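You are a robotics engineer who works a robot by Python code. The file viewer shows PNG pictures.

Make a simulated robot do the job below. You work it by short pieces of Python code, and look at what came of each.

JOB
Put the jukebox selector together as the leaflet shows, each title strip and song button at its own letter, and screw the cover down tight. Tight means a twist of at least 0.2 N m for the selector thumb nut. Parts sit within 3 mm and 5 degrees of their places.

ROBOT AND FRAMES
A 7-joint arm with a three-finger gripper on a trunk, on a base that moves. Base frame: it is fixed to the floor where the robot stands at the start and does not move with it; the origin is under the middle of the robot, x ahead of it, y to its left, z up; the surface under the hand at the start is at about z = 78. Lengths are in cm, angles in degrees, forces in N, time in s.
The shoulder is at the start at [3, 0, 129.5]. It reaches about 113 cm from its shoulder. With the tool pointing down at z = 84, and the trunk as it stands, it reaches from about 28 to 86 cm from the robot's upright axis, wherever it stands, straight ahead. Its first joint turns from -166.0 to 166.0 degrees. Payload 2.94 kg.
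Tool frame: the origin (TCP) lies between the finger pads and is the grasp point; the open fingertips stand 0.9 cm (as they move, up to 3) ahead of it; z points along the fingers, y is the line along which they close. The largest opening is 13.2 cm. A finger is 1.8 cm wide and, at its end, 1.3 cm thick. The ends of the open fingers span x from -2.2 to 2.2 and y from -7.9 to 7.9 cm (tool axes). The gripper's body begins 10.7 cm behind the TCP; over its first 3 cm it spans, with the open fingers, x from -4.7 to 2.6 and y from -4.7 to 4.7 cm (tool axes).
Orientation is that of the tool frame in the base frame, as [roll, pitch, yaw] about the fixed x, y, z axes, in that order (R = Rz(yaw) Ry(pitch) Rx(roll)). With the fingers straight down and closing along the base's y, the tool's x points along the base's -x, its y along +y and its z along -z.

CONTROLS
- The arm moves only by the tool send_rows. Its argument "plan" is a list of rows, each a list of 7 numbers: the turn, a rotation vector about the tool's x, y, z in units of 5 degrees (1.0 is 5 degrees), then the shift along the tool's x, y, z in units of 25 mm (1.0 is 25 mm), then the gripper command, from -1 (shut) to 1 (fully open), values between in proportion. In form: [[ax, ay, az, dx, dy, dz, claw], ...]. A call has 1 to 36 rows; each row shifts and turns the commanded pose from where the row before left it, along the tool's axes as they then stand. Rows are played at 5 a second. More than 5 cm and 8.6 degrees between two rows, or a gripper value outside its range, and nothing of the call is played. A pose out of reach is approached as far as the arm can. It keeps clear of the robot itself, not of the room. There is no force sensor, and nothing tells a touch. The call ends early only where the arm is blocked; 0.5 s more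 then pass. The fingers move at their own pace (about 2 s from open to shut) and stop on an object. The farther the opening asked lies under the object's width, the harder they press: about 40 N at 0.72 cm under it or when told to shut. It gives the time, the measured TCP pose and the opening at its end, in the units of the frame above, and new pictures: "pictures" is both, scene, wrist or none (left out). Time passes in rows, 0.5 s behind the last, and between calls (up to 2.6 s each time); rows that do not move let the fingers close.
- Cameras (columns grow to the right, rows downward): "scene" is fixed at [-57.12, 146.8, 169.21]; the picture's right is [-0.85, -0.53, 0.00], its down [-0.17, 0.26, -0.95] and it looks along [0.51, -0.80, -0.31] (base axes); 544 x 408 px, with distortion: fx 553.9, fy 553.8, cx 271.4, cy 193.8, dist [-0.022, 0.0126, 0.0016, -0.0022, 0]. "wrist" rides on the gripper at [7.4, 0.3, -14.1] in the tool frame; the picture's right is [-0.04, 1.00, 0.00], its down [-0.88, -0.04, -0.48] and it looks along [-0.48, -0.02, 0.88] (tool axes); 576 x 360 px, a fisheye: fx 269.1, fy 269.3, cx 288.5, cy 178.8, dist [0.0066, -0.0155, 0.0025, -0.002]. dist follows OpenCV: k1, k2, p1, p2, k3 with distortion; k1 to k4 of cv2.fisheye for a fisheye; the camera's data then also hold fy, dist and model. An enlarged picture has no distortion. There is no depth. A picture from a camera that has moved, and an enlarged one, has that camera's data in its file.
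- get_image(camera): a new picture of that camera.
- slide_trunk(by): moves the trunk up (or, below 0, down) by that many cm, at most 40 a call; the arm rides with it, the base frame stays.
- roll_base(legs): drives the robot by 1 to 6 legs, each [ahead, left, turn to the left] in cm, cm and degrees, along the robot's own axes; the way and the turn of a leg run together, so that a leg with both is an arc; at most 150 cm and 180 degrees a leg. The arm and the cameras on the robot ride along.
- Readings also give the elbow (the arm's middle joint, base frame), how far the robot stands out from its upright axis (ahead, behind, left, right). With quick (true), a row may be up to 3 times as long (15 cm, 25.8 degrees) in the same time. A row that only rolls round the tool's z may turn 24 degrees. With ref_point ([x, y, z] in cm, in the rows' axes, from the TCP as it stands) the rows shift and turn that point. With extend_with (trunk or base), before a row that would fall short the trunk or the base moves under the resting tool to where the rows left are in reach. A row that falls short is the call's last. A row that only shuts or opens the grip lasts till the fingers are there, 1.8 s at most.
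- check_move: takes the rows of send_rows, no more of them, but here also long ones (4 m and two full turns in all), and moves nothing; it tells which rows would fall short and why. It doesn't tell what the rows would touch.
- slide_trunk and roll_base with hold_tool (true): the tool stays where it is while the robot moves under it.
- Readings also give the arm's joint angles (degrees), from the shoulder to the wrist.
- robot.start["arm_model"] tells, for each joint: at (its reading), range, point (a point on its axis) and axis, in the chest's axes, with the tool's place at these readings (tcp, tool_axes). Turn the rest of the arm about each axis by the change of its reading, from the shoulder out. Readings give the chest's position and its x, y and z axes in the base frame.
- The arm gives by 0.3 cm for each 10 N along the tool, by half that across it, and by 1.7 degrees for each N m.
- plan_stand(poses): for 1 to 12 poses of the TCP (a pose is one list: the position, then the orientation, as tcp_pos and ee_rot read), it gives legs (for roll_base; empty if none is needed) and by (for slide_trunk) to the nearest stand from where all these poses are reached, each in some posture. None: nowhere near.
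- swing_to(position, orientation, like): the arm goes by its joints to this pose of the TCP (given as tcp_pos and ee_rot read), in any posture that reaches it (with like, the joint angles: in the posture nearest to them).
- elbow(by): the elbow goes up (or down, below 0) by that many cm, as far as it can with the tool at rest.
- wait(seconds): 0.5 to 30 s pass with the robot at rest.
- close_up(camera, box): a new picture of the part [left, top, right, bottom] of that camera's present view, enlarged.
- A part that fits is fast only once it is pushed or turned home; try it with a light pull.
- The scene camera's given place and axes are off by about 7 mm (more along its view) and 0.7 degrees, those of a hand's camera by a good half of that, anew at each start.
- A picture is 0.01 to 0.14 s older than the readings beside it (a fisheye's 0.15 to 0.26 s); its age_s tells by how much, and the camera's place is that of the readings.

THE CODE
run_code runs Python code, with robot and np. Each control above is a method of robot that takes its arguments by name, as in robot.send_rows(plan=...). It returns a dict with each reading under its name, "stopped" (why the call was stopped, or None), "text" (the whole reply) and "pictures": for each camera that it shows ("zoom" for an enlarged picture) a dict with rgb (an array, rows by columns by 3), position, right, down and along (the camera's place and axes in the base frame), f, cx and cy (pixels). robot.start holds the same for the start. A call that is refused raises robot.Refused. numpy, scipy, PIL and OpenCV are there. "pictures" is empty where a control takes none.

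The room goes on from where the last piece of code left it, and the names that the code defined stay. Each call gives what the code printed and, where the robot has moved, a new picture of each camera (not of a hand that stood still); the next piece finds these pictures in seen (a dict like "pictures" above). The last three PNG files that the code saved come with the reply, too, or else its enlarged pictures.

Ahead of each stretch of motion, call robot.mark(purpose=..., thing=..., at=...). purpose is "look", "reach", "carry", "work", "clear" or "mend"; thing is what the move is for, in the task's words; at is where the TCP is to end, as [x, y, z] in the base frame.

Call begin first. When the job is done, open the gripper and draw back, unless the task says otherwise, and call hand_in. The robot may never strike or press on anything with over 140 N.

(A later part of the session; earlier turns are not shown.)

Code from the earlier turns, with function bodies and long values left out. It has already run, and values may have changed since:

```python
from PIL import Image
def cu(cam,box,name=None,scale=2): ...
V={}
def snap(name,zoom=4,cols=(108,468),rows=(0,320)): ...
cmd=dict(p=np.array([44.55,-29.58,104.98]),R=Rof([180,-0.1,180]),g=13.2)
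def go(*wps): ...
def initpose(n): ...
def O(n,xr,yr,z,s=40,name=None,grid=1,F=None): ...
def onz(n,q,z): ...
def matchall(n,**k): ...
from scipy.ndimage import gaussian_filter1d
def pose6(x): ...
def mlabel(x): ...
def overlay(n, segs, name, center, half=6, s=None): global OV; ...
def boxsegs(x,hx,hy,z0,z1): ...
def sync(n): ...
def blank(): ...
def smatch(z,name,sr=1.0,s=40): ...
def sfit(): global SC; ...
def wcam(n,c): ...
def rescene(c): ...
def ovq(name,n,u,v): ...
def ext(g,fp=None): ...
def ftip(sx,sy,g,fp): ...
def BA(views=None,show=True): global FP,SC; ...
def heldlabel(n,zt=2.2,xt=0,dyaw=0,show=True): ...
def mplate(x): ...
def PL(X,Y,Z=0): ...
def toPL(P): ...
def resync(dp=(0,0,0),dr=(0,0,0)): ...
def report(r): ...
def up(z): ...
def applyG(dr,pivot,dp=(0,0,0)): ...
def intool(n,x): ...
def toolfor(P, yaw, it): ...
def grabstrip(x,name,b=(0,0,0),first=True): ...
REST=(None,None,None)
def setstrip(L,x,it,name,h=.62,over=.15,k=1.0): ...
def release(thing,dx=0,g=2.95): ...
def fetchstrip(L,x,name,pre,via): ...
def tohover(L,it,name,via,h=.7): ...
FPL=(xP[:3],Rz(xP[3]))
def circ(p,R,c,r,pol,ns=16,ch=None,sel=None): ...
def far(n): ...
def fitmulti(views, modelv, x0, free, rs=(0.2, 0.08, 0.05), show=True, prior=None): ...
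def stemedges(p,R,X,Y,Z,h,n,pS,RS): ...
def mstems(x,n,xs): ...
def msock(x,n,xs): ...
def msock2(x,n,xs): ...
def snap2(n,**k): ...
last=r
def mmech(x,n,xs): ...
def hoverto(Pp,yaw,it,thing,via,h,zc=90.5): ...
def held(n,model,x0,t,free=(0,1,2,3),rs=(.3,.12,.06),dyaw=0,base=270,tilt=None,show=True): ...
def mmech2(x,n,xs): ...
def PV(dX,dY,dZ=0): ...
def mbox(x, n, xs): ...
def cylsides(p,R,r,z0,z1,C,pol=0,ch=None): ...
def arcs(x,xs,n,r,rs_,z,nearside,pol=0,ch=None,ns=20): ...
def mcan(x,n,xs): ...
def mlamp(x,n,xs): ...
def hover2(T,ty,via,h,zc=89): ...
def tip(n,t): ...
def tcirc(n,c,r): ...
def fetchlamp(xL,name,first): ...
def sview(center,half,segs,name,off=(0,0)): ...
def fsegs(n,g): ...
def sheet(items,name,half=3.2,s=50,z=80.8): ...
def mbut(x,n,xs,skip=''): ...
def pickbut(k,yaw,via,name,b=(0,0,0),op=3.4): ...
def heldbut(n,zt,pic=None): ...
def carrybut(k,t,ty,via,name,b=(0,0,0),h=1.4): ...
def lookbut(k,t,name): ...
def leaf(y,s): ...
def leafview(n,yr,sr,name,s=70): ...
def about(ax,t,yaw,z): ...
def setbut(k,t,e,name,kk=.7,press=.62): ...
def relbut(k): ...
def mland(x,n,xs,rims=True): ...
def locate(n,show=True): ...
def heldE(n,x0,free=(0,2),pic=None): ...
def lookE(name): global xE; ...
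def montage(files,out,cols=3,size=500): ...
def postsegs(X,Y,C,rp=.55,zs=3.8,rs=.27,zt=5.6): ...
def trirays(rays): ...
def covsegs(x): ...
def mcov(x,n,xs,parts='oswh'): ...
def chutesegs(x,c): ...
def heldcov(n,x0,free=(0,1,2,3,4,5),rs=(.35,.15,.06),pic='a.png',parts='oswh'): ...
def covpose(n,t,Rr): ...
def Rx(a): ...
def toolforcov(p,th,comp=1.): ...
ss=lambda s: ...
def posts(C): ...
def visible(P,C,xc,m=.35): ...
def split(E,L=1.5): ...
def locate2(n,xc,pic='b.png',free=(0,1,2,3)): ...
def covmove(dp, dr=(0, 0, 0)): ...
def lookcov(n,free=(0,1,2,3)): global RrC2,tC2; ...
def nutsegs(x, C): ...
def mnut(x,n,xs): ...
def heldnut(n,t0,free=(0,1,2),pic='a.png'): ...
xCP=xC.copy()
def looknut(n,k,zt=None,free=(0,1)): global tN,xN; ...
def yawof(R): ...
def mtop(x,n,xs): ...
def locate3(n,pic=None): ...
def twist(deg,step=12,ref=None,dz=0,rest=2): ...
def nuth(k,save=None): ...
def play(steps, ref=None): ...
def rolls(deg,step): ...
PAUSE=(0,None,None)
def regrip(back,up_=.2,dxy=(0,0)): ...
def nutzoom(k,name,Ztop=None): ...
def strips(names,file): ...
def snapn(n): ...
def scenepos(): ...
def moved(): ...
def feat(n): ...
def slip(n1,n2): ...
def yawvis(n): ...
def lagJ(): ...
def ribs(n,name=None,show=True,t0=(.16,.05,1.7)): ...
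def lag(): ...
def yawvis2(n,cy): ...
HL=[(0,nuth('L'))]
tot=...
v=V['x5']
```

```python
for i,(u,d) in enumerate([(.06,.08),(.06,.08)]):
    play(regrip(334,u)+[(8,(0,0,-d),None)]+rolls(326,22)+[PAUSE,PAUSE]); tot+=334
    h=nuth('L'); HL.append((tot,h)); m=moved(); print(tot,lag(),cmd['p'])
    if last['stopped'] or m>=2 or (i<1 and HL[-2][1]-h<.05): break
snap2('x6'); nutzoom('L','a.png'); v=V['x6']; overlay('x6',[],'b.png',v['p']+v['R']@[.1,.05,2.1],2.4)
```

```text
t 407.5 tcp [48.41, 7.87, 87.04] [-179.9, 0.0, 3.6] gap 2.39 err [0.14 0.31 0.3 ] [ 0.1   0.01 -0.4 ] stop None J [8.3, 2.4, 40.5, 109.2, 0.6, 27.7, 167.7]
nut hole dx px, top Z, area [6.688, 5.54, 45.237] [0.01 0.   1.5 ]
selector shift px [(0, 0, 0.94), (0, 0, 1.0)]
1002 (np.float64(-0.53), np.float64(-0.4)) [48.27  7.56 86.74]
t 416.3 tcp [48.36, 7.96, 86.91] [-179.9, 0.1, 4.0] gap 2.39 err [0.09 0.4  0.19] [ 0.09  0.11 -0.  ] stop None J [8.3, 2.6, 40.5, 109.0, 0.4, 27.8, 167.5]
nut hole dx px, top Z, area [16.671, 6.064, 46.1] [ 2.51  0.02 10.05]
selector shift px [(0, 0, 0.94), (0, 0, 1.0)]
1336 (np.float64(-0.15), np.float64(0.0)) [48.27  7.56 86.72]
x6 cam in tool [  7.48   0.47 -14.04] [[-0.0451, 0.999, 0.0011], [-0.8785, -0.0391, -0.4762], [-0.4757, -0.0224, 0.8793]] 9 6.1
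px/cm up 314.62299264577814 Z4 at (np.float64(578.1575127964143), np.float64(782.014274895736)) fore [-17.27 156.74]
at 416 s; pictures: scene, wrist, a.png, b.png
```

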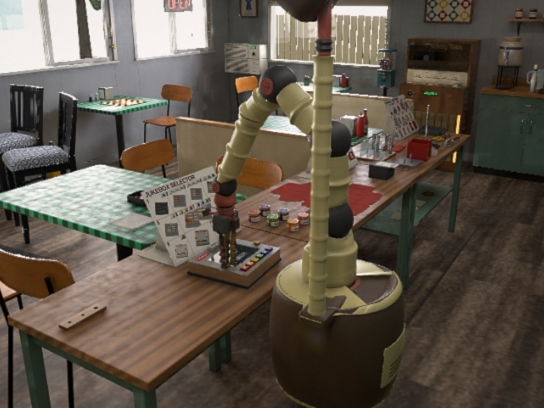

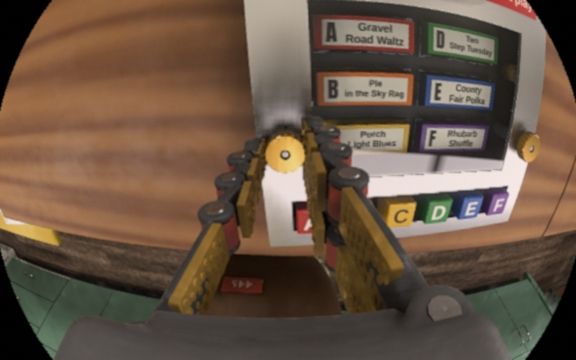

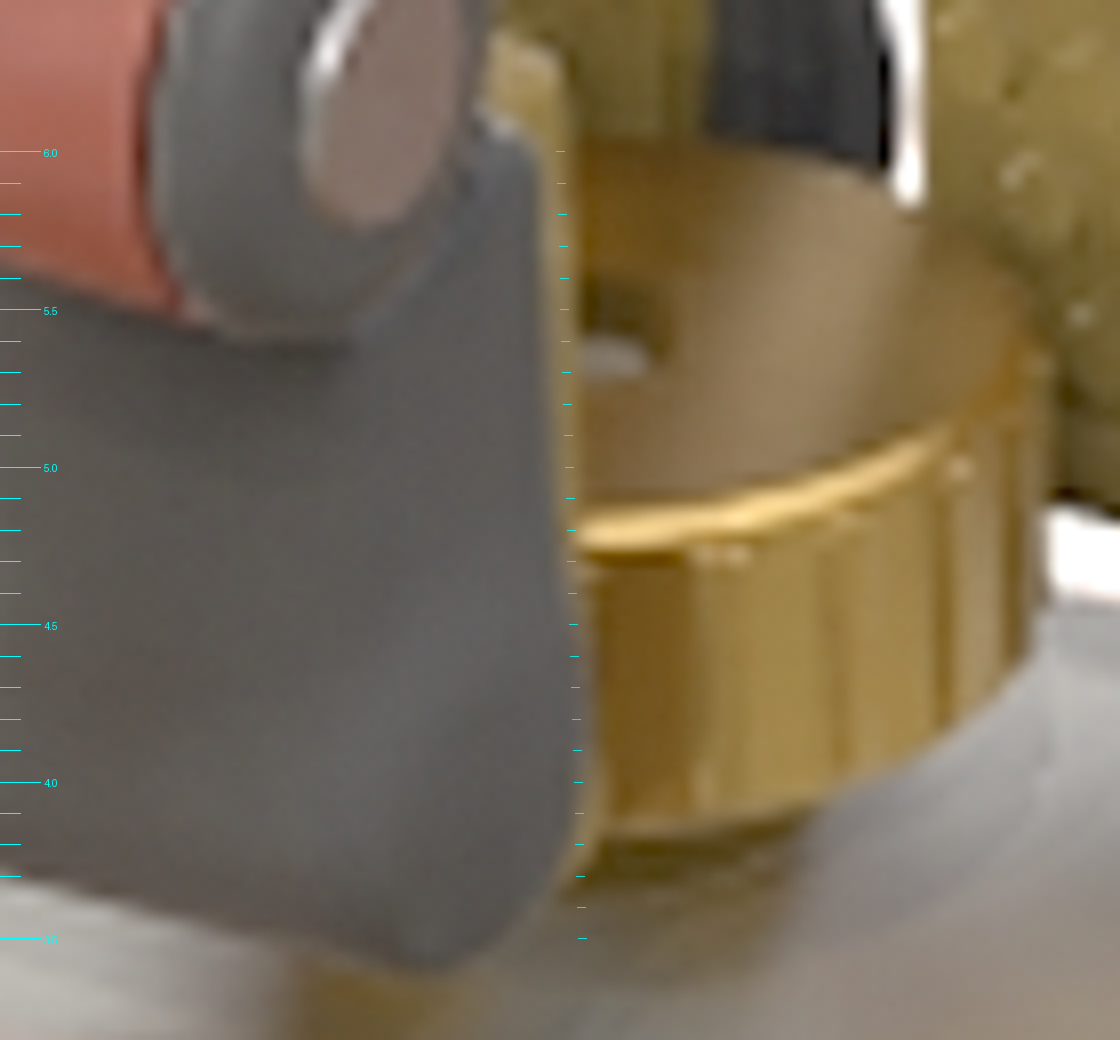

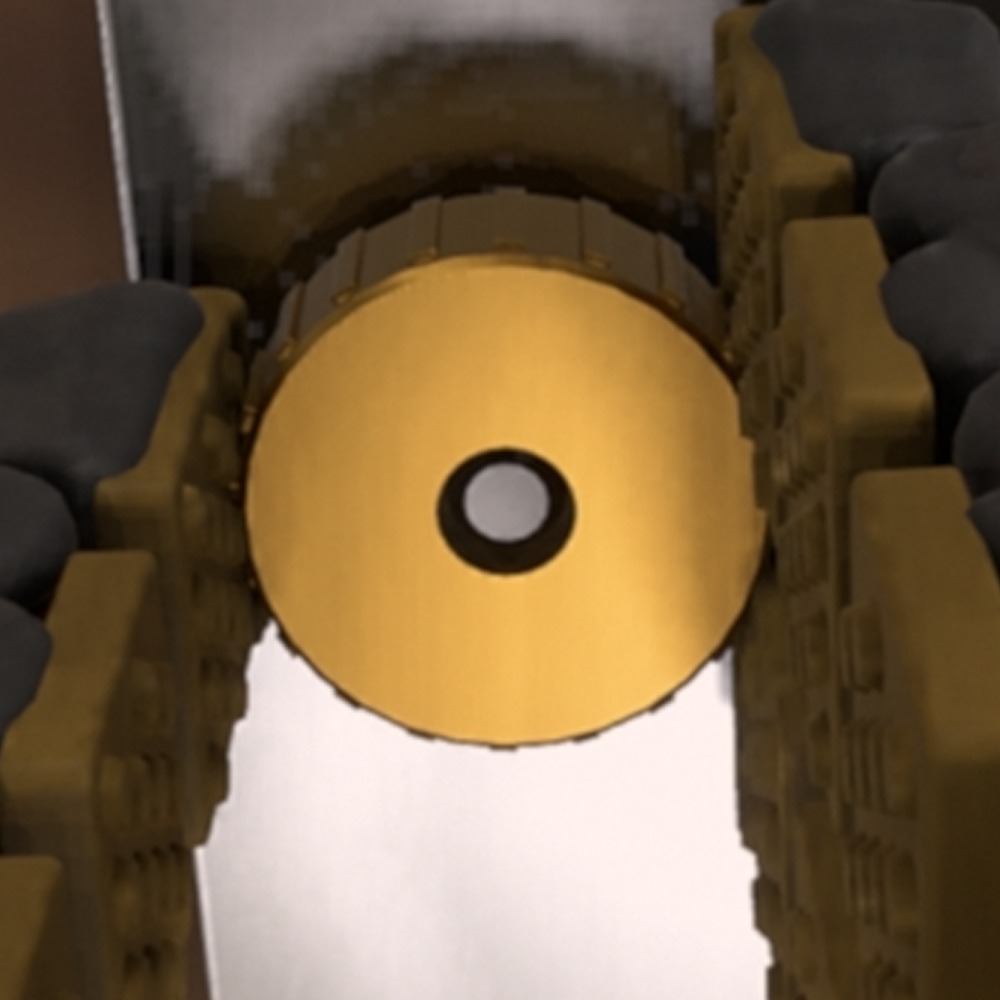

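```python
def yawvis6(n,cy=None):
    cy=yawof(cmd['R']) if cy is None else cy
    initpose(n); x=fitmulti([n],mtop,xCP,[0,1,3],rs=(.3,.15),show=False,prior={0:.2,1:.2,3:.5})
    x=fitmulti([n],mtop,x,[0,1,2,3,4,5],rs=(.12,.06,.04),show=False)
    R=pose6(xCP)[1]@pose6(x)[1].T@V[n]['R']
    return round((yawof(R)-cy+180)%360-180,2)
play([(0,(0,0,.02),None),(0,None,3.6)]+rolls(-334,24)+[PAUSE,(0,None,1.4),PAUSE])
snap2('y0'); L=['y0']; print('vis',yawvis6('y0'),lag())
for i,a in enumerate([96,60,48]):
    play(rolls(a,12 if i==0 else 8)+[PAUSE,PAUSE]); tot+=a; n='y%d'%(i+1); snap2(n); s=slip(L[-1],n); m=moved(); L.append(n)
    print(tot,'vis',yawvis6(n),lag())
    if m>=2 or last['stopped']: break
strips(L,'a.png')
```

```text
t 421.9 tcp [48.38, 8.02, 87.0] [179.9, 0.1, -22.1] gap 2.39 err [0.09 0.45 0.26] [-0.06  0.13 -0.1 ] stop None J [8.1, 2.6, 40.4, 109.1, 0.0, 27.9, -166.0]
y0 cam in tool [  7.52   0.69 -14.05] [[-0.0415, 0.9991, 0.0011], [-0.8784, -0.0359, -0.4765], [-0.4761, -0.0208, 0.8791]] 9 6.4
vis -0.05 (np.float64(-0.1), np.float64(-0.1))
t 424.0 tcp [48.34, 7.94, 86.83] [179.9, -0.1, -117.6] gap 2.39 err [-0.02  0.41  0.09] [-0.04  0.14  0.4 ] stop None J [8.2, 2.7, 40.3, 109.0, 0.1, 27.9, -70.7]
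y1 cam in tool [  7.51   0.17 -14.15] [[-0.0432, 0.9991, -0.0006], [-0.8783, -0.0383, -0.4765], [-0.4761, -0.0201, 0.8792]] 9 6.1
slip y0 y1 -0.25 0.59
selector shift px [(0, 0, 0.95), (0, 0, 1.0)]
1432 vis 0.62 (np.float64(0.41), np.float64(0.4))
t 426.1 tcp [48.38, 7.9, 86.82] [180.0, -0.1, -177.7] gap 2.39 err [0.04 0.42 0.08] [-0.   0.1  0.3] stop None J [8.2, 2.8, 40.3, 109.0, 0.0, 27.8, -10.4]
y2 cam in tool [  7.3    0.29 -14.08] [[-0.0428, 0.9991, 0.0014], [-0.8781, -0.037, -0.477], [-0.4765, -0.0217, 0.8789]] 9 5.7
slip y1 y2 -0.25 0.83
selector shift px [(0, 0, 0.96), (0, 0, 1.0)]
1492 vis 0.48 (np.float64(0.2), np.float64(0.3))
t 427.8 tcp [48.29, 7.8, 86.87] [-179.9, 0.0, 134.4] gap 2.39 err [-0.01  0.33  0.13] [-0.07  0.07  0.4 ] stop None J [8.3, 2.6, 40.4, 109.2, 0.0, 27.5, 37.4]
y3 cam in tool [  7.32   0.37 -14.06] [[-0.0438, 0.999, -0.0027], [-0.878, -0.0398, -0.477], [-0.4766, -0.0185, 0.8789]] 9 6.2
slip y2 y3 -1.75 0.83
selector shift px [(0, 0, 0.96), (0, 0, 1.0)]
1540 vis 0.71 (np.float64(0.3), np.float64(0.4))
y0 [0.29 0.01 1.7 ]
y1 [0.29 0.01 1.7 ]
y2 [0.29 0.01 1.7 ]
y3 [0.23 0.1  1.7 ]
at 428 s; pictures: scene, wrist, a.png
```

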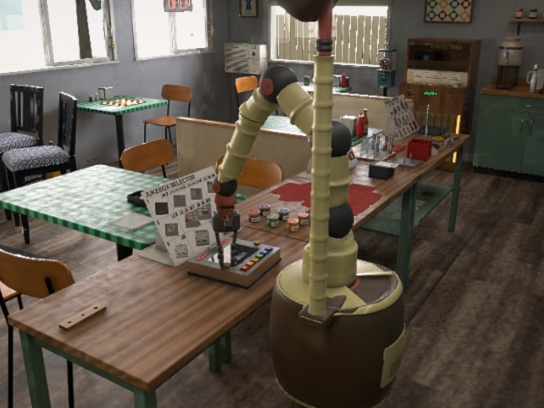

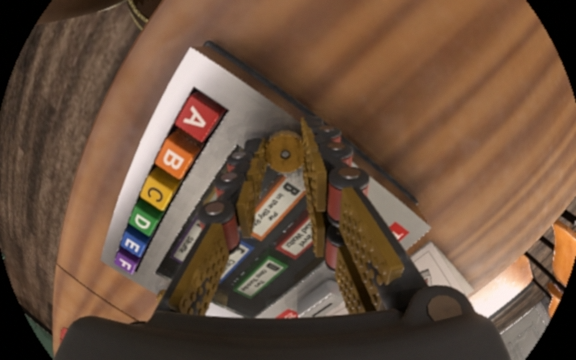

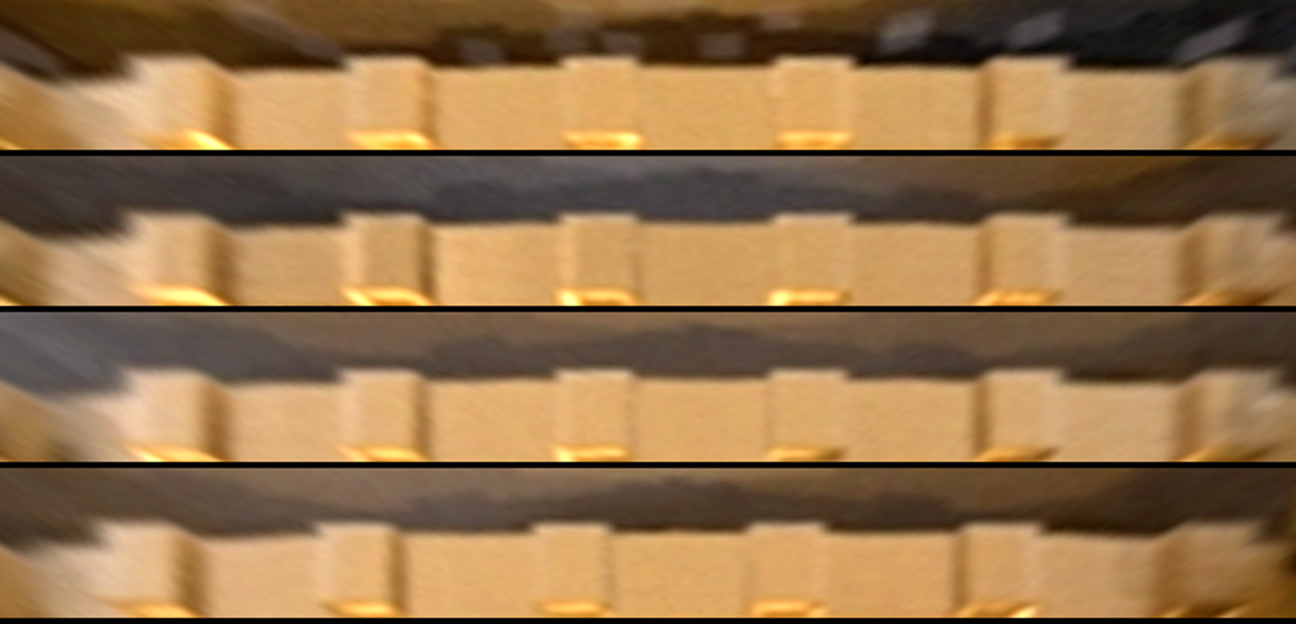

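```python
L=['y3']; cum=0
for i,a in enumerate([24,12,12,12,12,12,12,12,12]):
    play(rolls(a,4)+[PAUSE,PAUSE]); tot+=a; n='y%d'%(i+4); snap2(n); s=slip(L[-1],n); m=moved(); L.append(n)
    s=s-18 if s>5 else s; cum+=s
    print(tot,'gap',last['finger_gap'],'vis',yawvis6(n),lag(),'cum',cum)
    if m>=2 or last['stopped'] or s<-7 or s>1.5: break
strips(L,'a.png')
```

```text
t 429.5 tcp [48.4, 7.95, 86.9] [180.0, -0.4, 110.4] gap 2.39 err [0.12 0.47 0.16] [0.38 0.14 0.4 ] stop None J [8.3, 2.7, 40.4, 109.1, 0.7, 27.7, 60.8]
y4 cam in tool [  7.43   0.13 -14.04] [[-0.0442, 0.999, -0.0003], [-0.8779, -0.039, -0.4772], [-0.4768, -0.0208, 0.8788]] 9 6.3
slip y3 y4 -4.25 0.85
selector shift px [(0, 0, 0.96), (0, 0, 1.0)]
1564 gap 2.39 vis 0.55 (np.float64(0.28), np.float64(0.4)) cum -4.25
t 430.6 tcp [48.43, 7.96, 86.9] [-180.0, -0.1, 98.6] gap 2.39 err [0.16 0.47 0.16] [0.1  0.01 0.6 ] stop None J [8.3, 2.7, 40.4, 109.1, 0.4, 27.7, 72.8]
y5 cam in tool [  7.32   0.27 -14.03] [[-0.0421, 0.9991, 0.0025], [-0.8795, -0.0358, -0.4746], [-0.4741, -0.0222, 0.8802]] 9 6.4
slip y4 y5 -1.25 0.9
selector shift px [(0, 0, 0.96), (0, 0, 1.0)]
1576 gap 2.39 vis 0.63 (np.float64(0.55), np.float64(0.6)) cum -5.5
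t 431.7 tcp [48.44, 7.95, 86.9] [179.9, -0.2, 86.6] gap 2.39 err [0.18 0.45 0.16] [ 0.19 -0.11  0.6 ] stop None J [8.4, 2.6, 40.4, 109.2, 1.0, 27.5, 84.2]
y6 cam in tool [  7.25   0.21 -13.97] [[-0.0446, 0.999, 0.0008], [-0.8798, -0.0389, -0.4737], [-0.4732, -0.0218, 0.8807]] 9 5.9
slip y5 y6 -0.75 0.91
selector shift px [(0, 0, 0.96), (0, 0, 1.0)]
1588 gap 2.39 vis 0.94 (np.float64(0.51), np.float64(0.6)) cum -6.25
t 432.8 tcp [48.41, 7.96, 86.75] [-180.0, -0.1, 74.7] gap 2.39 err [0.15 0.45 0.01] [ 0.1  -0.03  0.7 ] stop None J [8.3, 2.6, 40.4, 109.2, 0.5, 27.5, 96.7]
y7 cam in tool [  7.25   0.28 -14.15] [[-0.044, 0.999, 0.0002], [-0.8794, -0.0386, -0.4746], [-0.4741, -0.021, 0.8802]] 9 5.6
slip y6 y7 -0.75 0.86
selector shift px [(0, 0, 0.96), (0, 0, 1.0)]
1600 gap 2.39 vis 0.77 (np.float64(0.56), np.float64(0.7)) cum -7.0
t 433.9 tcp [48.43, 7.96, 86.75] [179.8, -0.2, 62.7] gap 2.39 err [0.17 0.44 0.01] [ 0.08 -0.27  0.7 ] stop None J [8.2, 2.6, 40.4, 109.3, 0.5, 27.4, 108.7]
y8 cam in tool [  7.37   0.45 -14.15] [[-0.0417, 0.9991, 0.0034], [-0.8786, -0.0351, -0.4762], [-0.4757, -0.0229, 0.8793]] 9 7.5
slip y7 y8 -0.75 0.81
selector shift px [(0, 0, 0.96), (0, 0, 1.0)]
1612 gap 2.39 vis 0.94 (np.float64(0.66), np.float64(0.7)) cum -7.75
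t 435.0 tcp [48.45, 7.94, 86.75] [179.9, -0.4, 50.7] gap 2.39 err [0.19 0.41 0.01] [ 0.24 -0.33  0.7 ] stop None J [8.3, 2.6, 40.4, 109.3, 0.8, 27.3, 120.3]
y9 cam in tool [  7.28   0.43 -14.15] [[-0.0431, 0.9991, 0.0013], [-0.8784, -0.0373, -0.4765], [-0.476, -0.0217, 0.8792]] 9 7.0
slip y8 y9 -0.75 0.8
selector shift px [(0, 0, 0.96), (0, 0, 1.0)]
1624 gap 2.39 vis 0.94 (np.float64(0.69), np.float64(0.7)) cum -8.5
t 436.1 tcp [48.45, 7.97, 86.86] [180.0, -0.1, 39.0] gap 2.48 err [0.19 0.43 0.12] [ 0.06 -0.08  1.  ] stop None J [8.2, 2.8, 40.3, 109.1, 0.3, 27.7, 132.7]
y10 cam in tool [  7.42   0.53 -14.  ] [[-0.0458, 0.999, 0.0008], [-0.8777, -0.0399, -0.4776], [-0.477, -0.0225, 0.8786]] 9 6.8
slip y9 y10 -3.0 0.73
selector shift px [(0, 0, 0.96), (0, 0, 1.0)]
1636 gap 2.48 vis 1.51 (np.float64(0.83), np.float64(1.0)) cum -11.5
t 437.2 tcp [48.33, 7.93, 86.84] [-179.9, 0.1, 26.5] gap 2.46 err [0.07 0.38 0.1 ] [0.05 0.13 0.5 ] stop None J [8.2, 2.8, 40.3, 109.1, 0.2, 27.7, 145.3]
y11 cam in tool [  7.25   0.47 -14.09] [[-0.045, 0.999, 0.0012], [-0.8781, -0.039, -0.4769], [-0.4764, -0.0225, 0.879]] 9 7.4
slip y10 y11 6.5 0.65
selector shift px [(0, 0, 0.96), (0, 0, 1.0)]
1648 gap 2.46 vis 1.12 (np.float64(0.32), np.float64(0.5)) cum -23.0
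y3 [0.23 0.1  1.7 ]
y4 [0.1  0.02 1.7 ]
y5 [0.1  0.02 1.7 ]
y6 [0.1  0.02 1.7 ]
y7 [0.1  0.01 1.7 ]
y8 [0.09 0.01 1.7 ]
y9 [0.09 0.01 1.7 ]
y10 [0.14 0.01 1.7 ]
y11 [0.25 0.08 1.7 ]
at 437 s; pictures: scene, wrist, a.png
```

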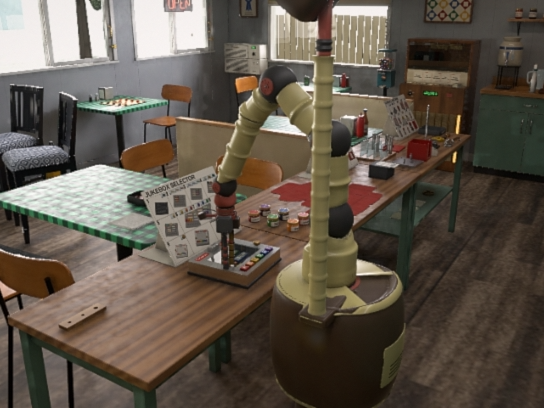

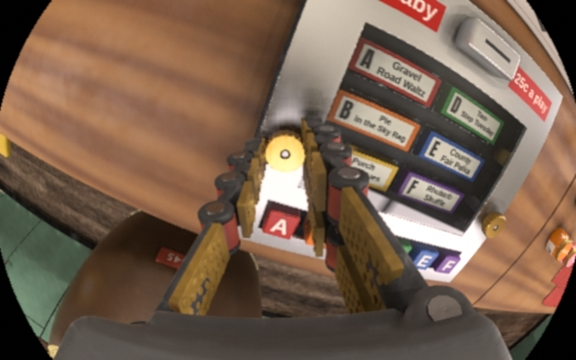

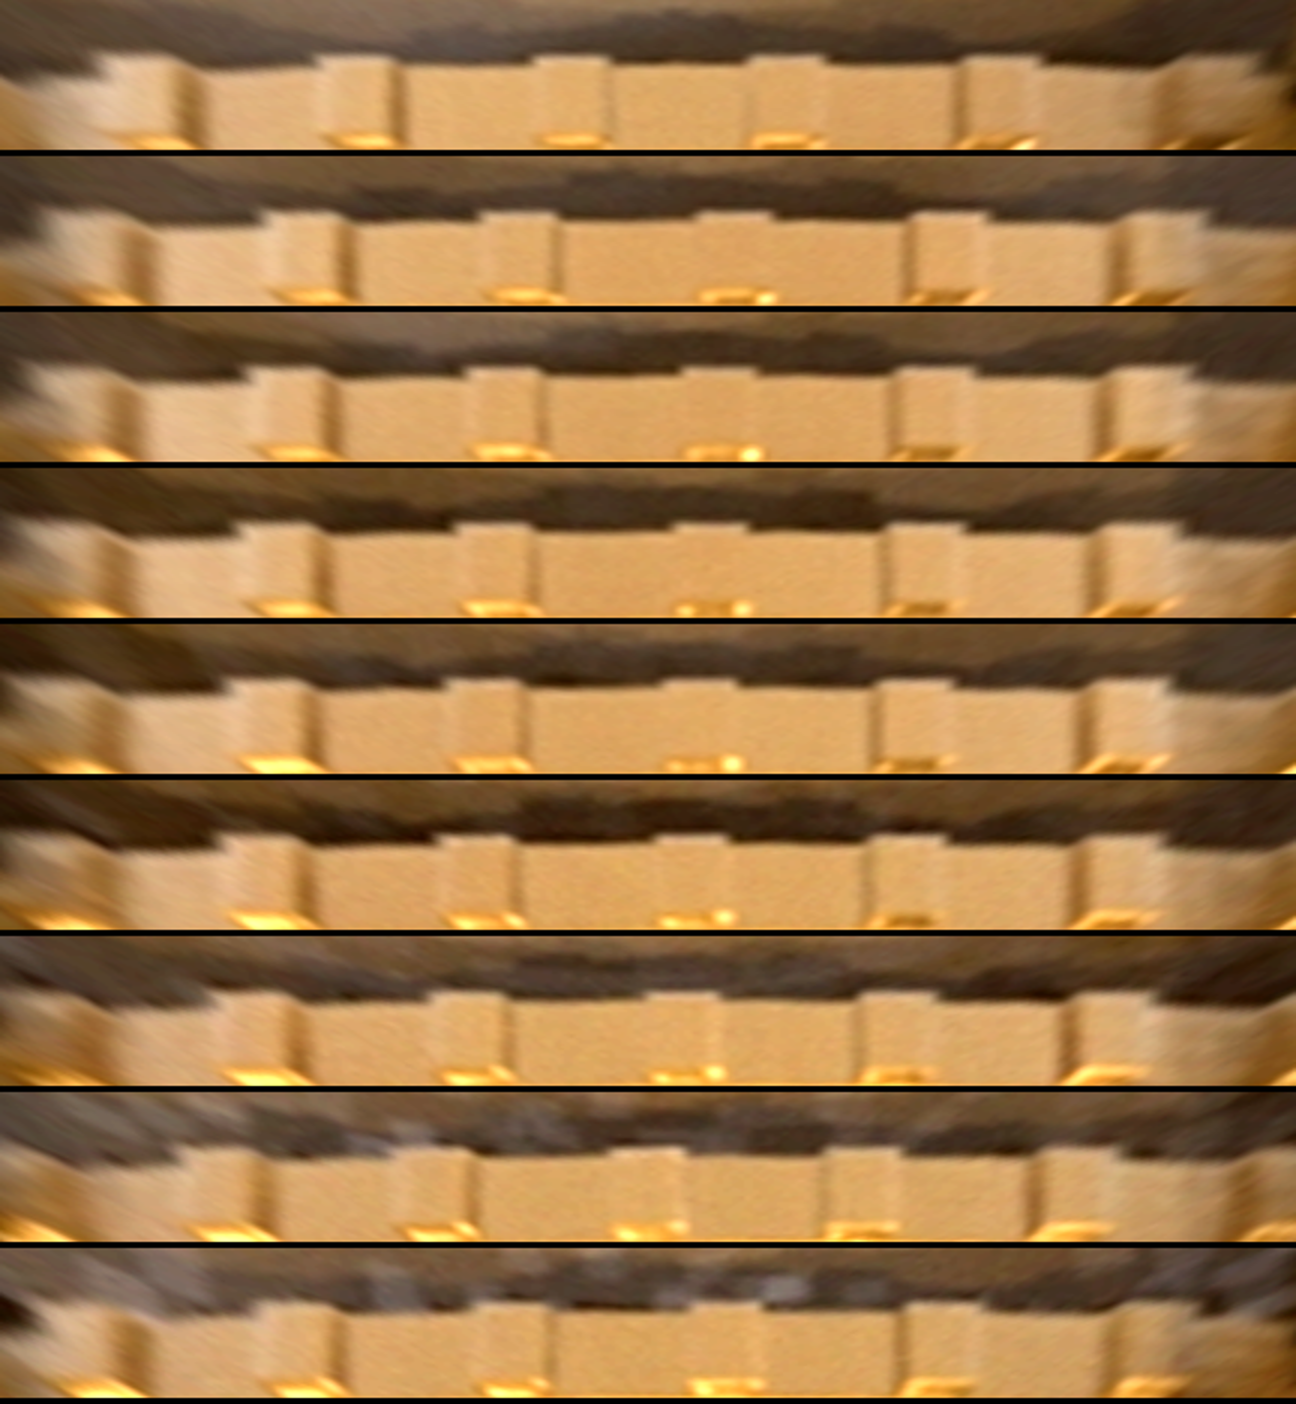

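```python
E_=cmd['p']+[-3,2,19]
robot.mark(purpose='clear',thing='selector thumb nut',at=list(E_))
go((None,None,3.7),REST,(up(89.5),None,None,1.4),(cmd['p']+[-.4,.3,7],None,8,3.5),(cmd['p']+[-2.4,1.6,17],None,13.2,3.5),(E_,None,None,1.5),REST,REST,REST)
snap('z0',cols=(140,540),rows=(0,300)); initpose('z0'); locate3('z0')
O('z0',(-14,14),(-14,14),4,38,'a.png',100,F=FPL)
z=cu('scene',[180,228,288,300]); a=z['rgb'].astype(float); Image.fromarray((255*(a/255)**.8).astype(np.uint8)).resize((1296,864),Image.BICUBIC).save('b.png')
nutzoom('L','t_L.png'); nutzoom('R','t_R.png'); montage(['t_L.png','t_R.png'],'c.png',2,700)
Image.open('a.png').save('a.png'); Image.open('b.png').save('b.png'); Image.open('c.png').save('c.png')
```

```text
t 440.7 tcp [45.41, 9.85, 105.95] [179.9, 0.0, 26.2] gap 13.2 err [0.15 0.3  0.21] [-0.09 -0.04  0.2 ] stop None J [5.9, -13.8, 27.7, 114.2, 0.0, 51.7, 148.0]
z0 cam in tool [  7.35   0.39 -14.06] [[-0.0429, 0.9991, 0.0005], [-0.8797, -0.0375, -0.474], [-0.4735, -0.0207, 0.8805]] 12 8.4
cover seen [0.06 0.15 0.07 0.21]
z0 tcp [ 45.4    9.68 105.86] tcp - cmd [0.14 0.13 0.12] [-0.03 -0.1   0.02]
px/cm up 314.62299264577814 Z4 at (np.float64(578.1575127964143), np.float64(782.014274895736)) fore [-17.27 156.74]
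px/cm up 291.7790358225857 Z4 at (np.float64(566.929369932428), np.float64(761.0213054399737)) fore [  0.46 130.97]
at 441 s; pictures: scene, wrist, a.png, b.png, c.png
```

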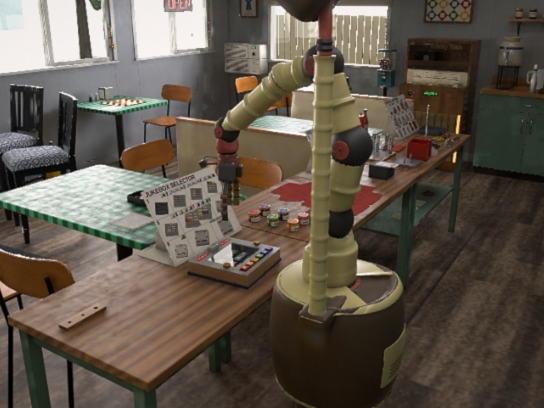

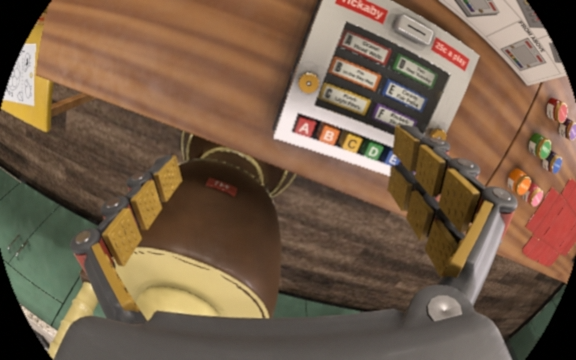

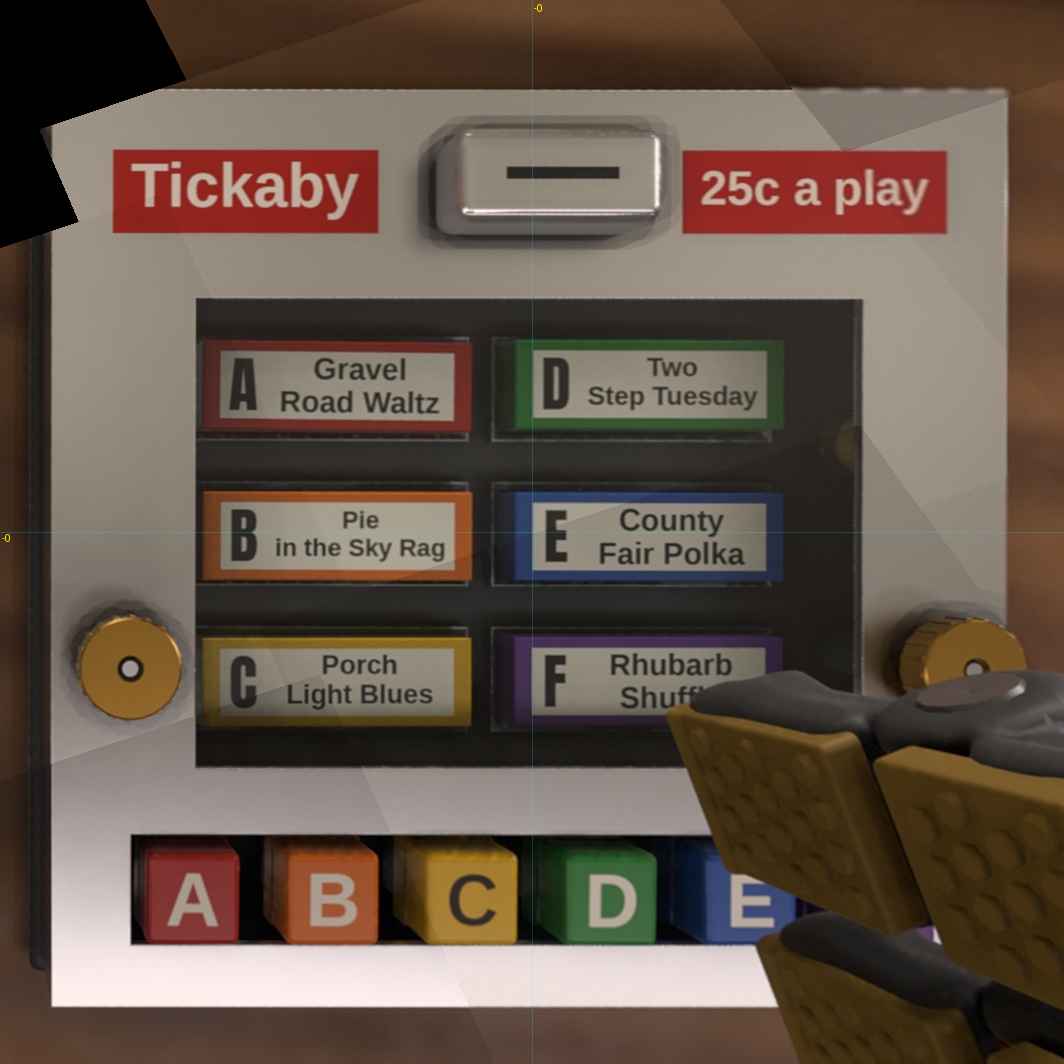

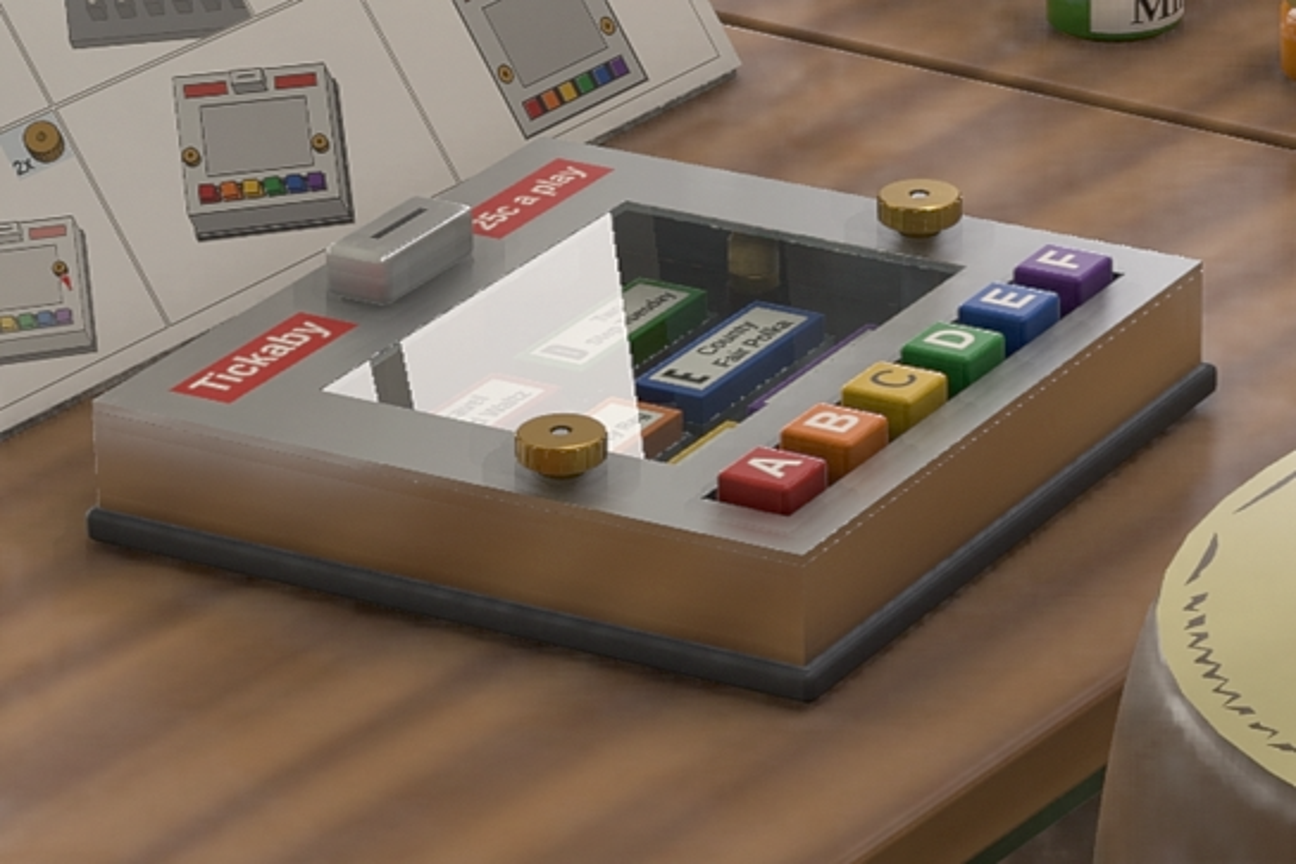

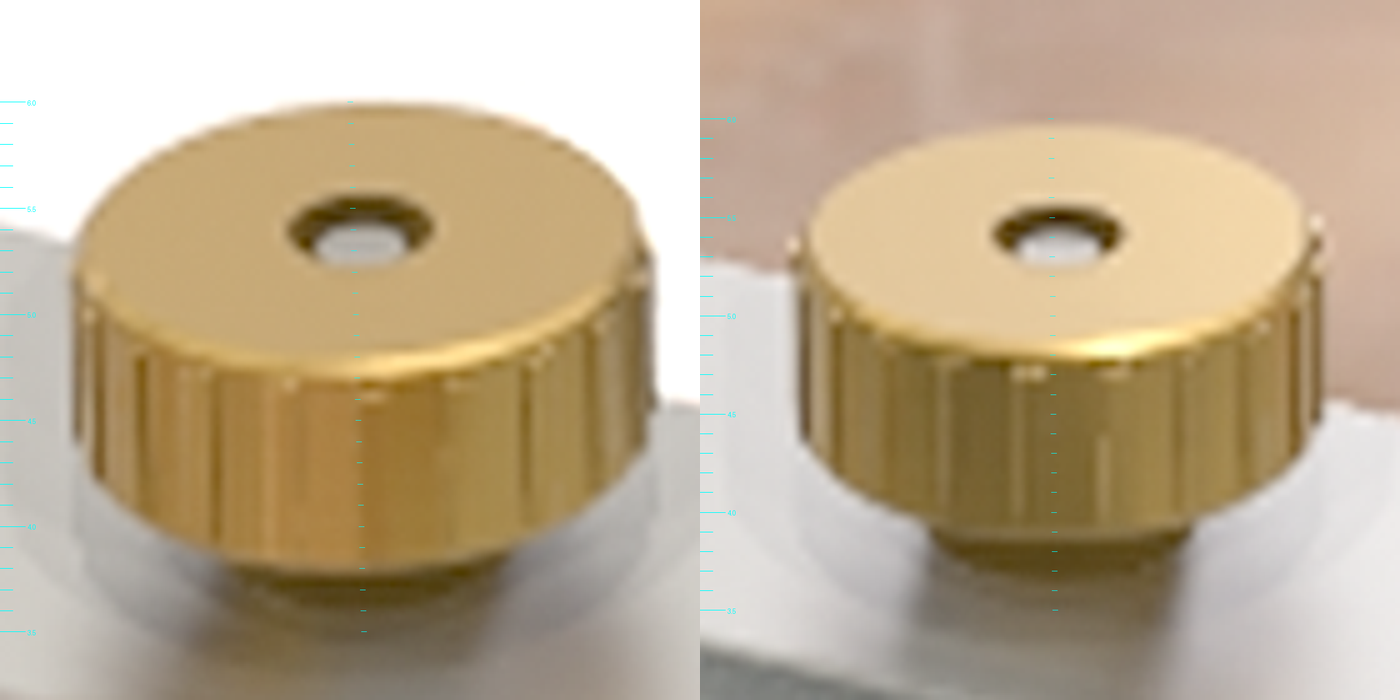

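```python
a=robot.start['pictures']['scene']['rgb']; b=robot.get_image(camera='scene')['pictures']['scene']['rgb']
Image.fromarray(np.hstack([a,b])).resize((1632,612),Image.BICUBIC).save('a.png')
d=np.abs(gaussian_filter1d(gaussian_filter1d(a.astype(float)-b*(a.mean()/b.mean()),1,axis=0),1,axis=1)).max(2)
Image.fromarray(np.clip(d*4,0,255).astype(np.uint8)).resize((1088,816)).save('b.png')
```

```text
at 441 s; pictures: a.png, b.png
```

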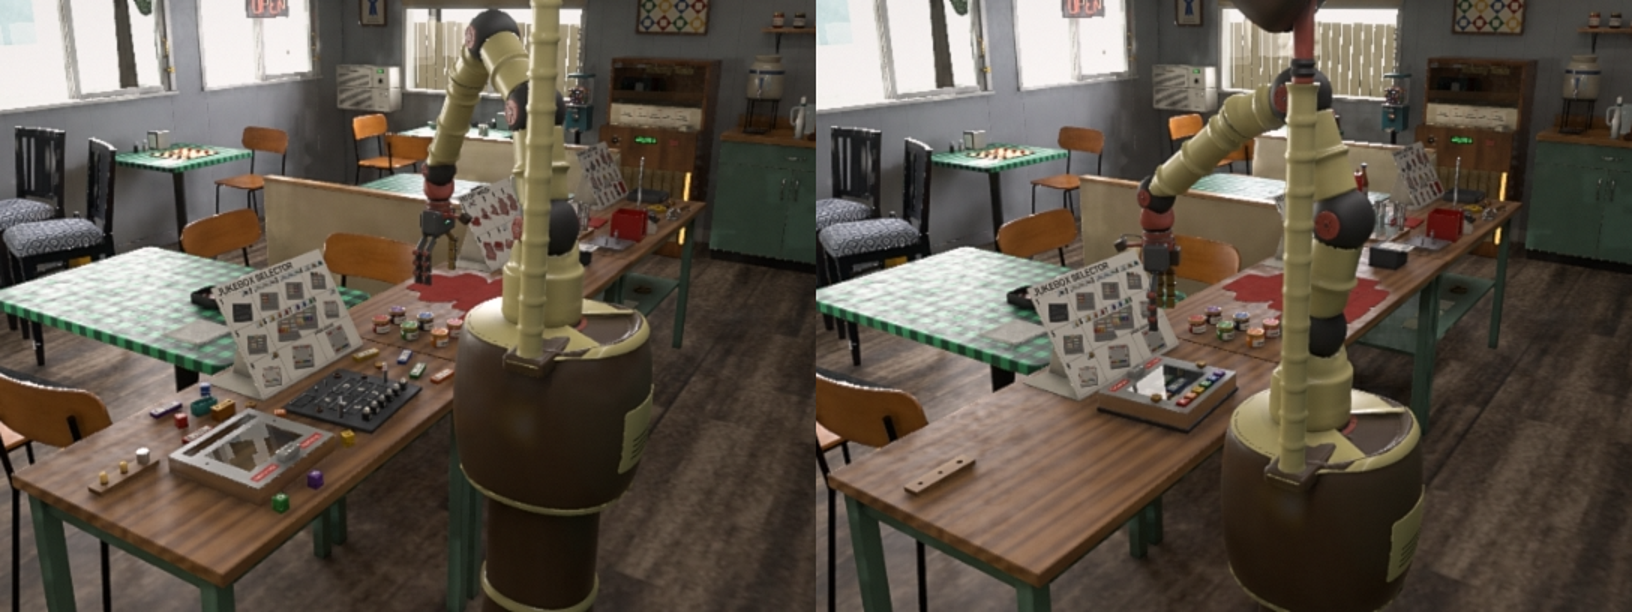

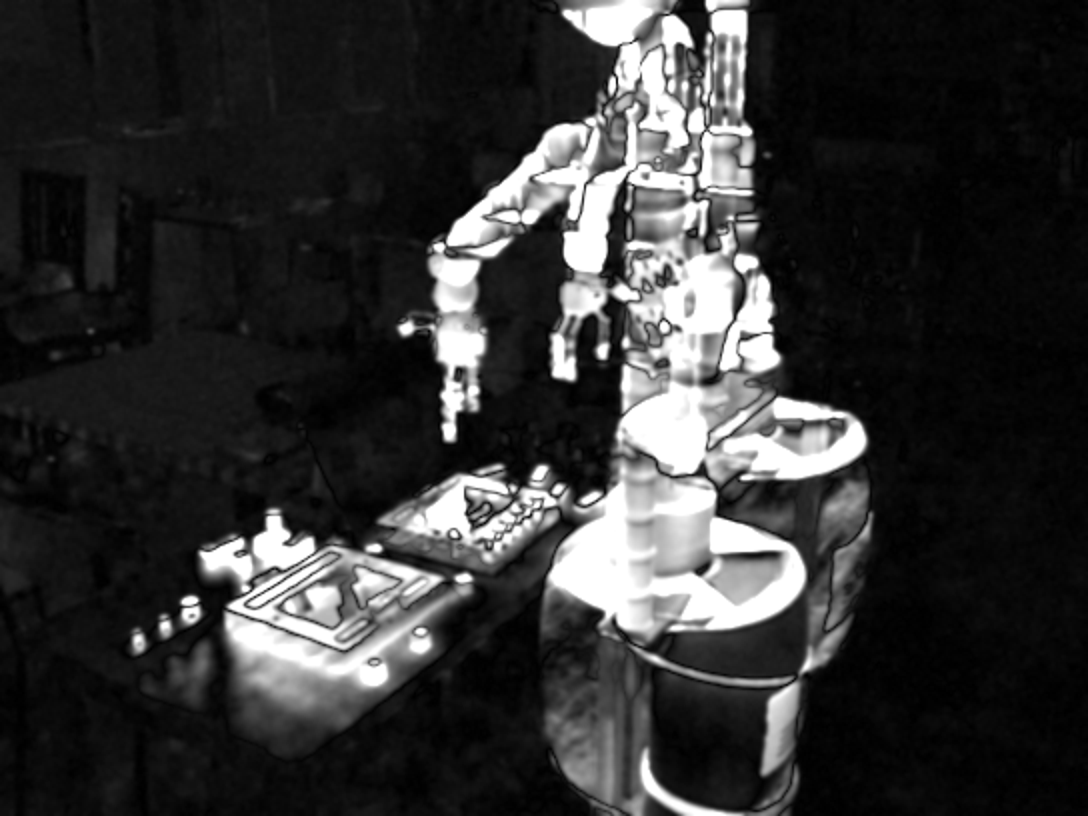

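Request:
hand_in()

```text
Handed in.
```

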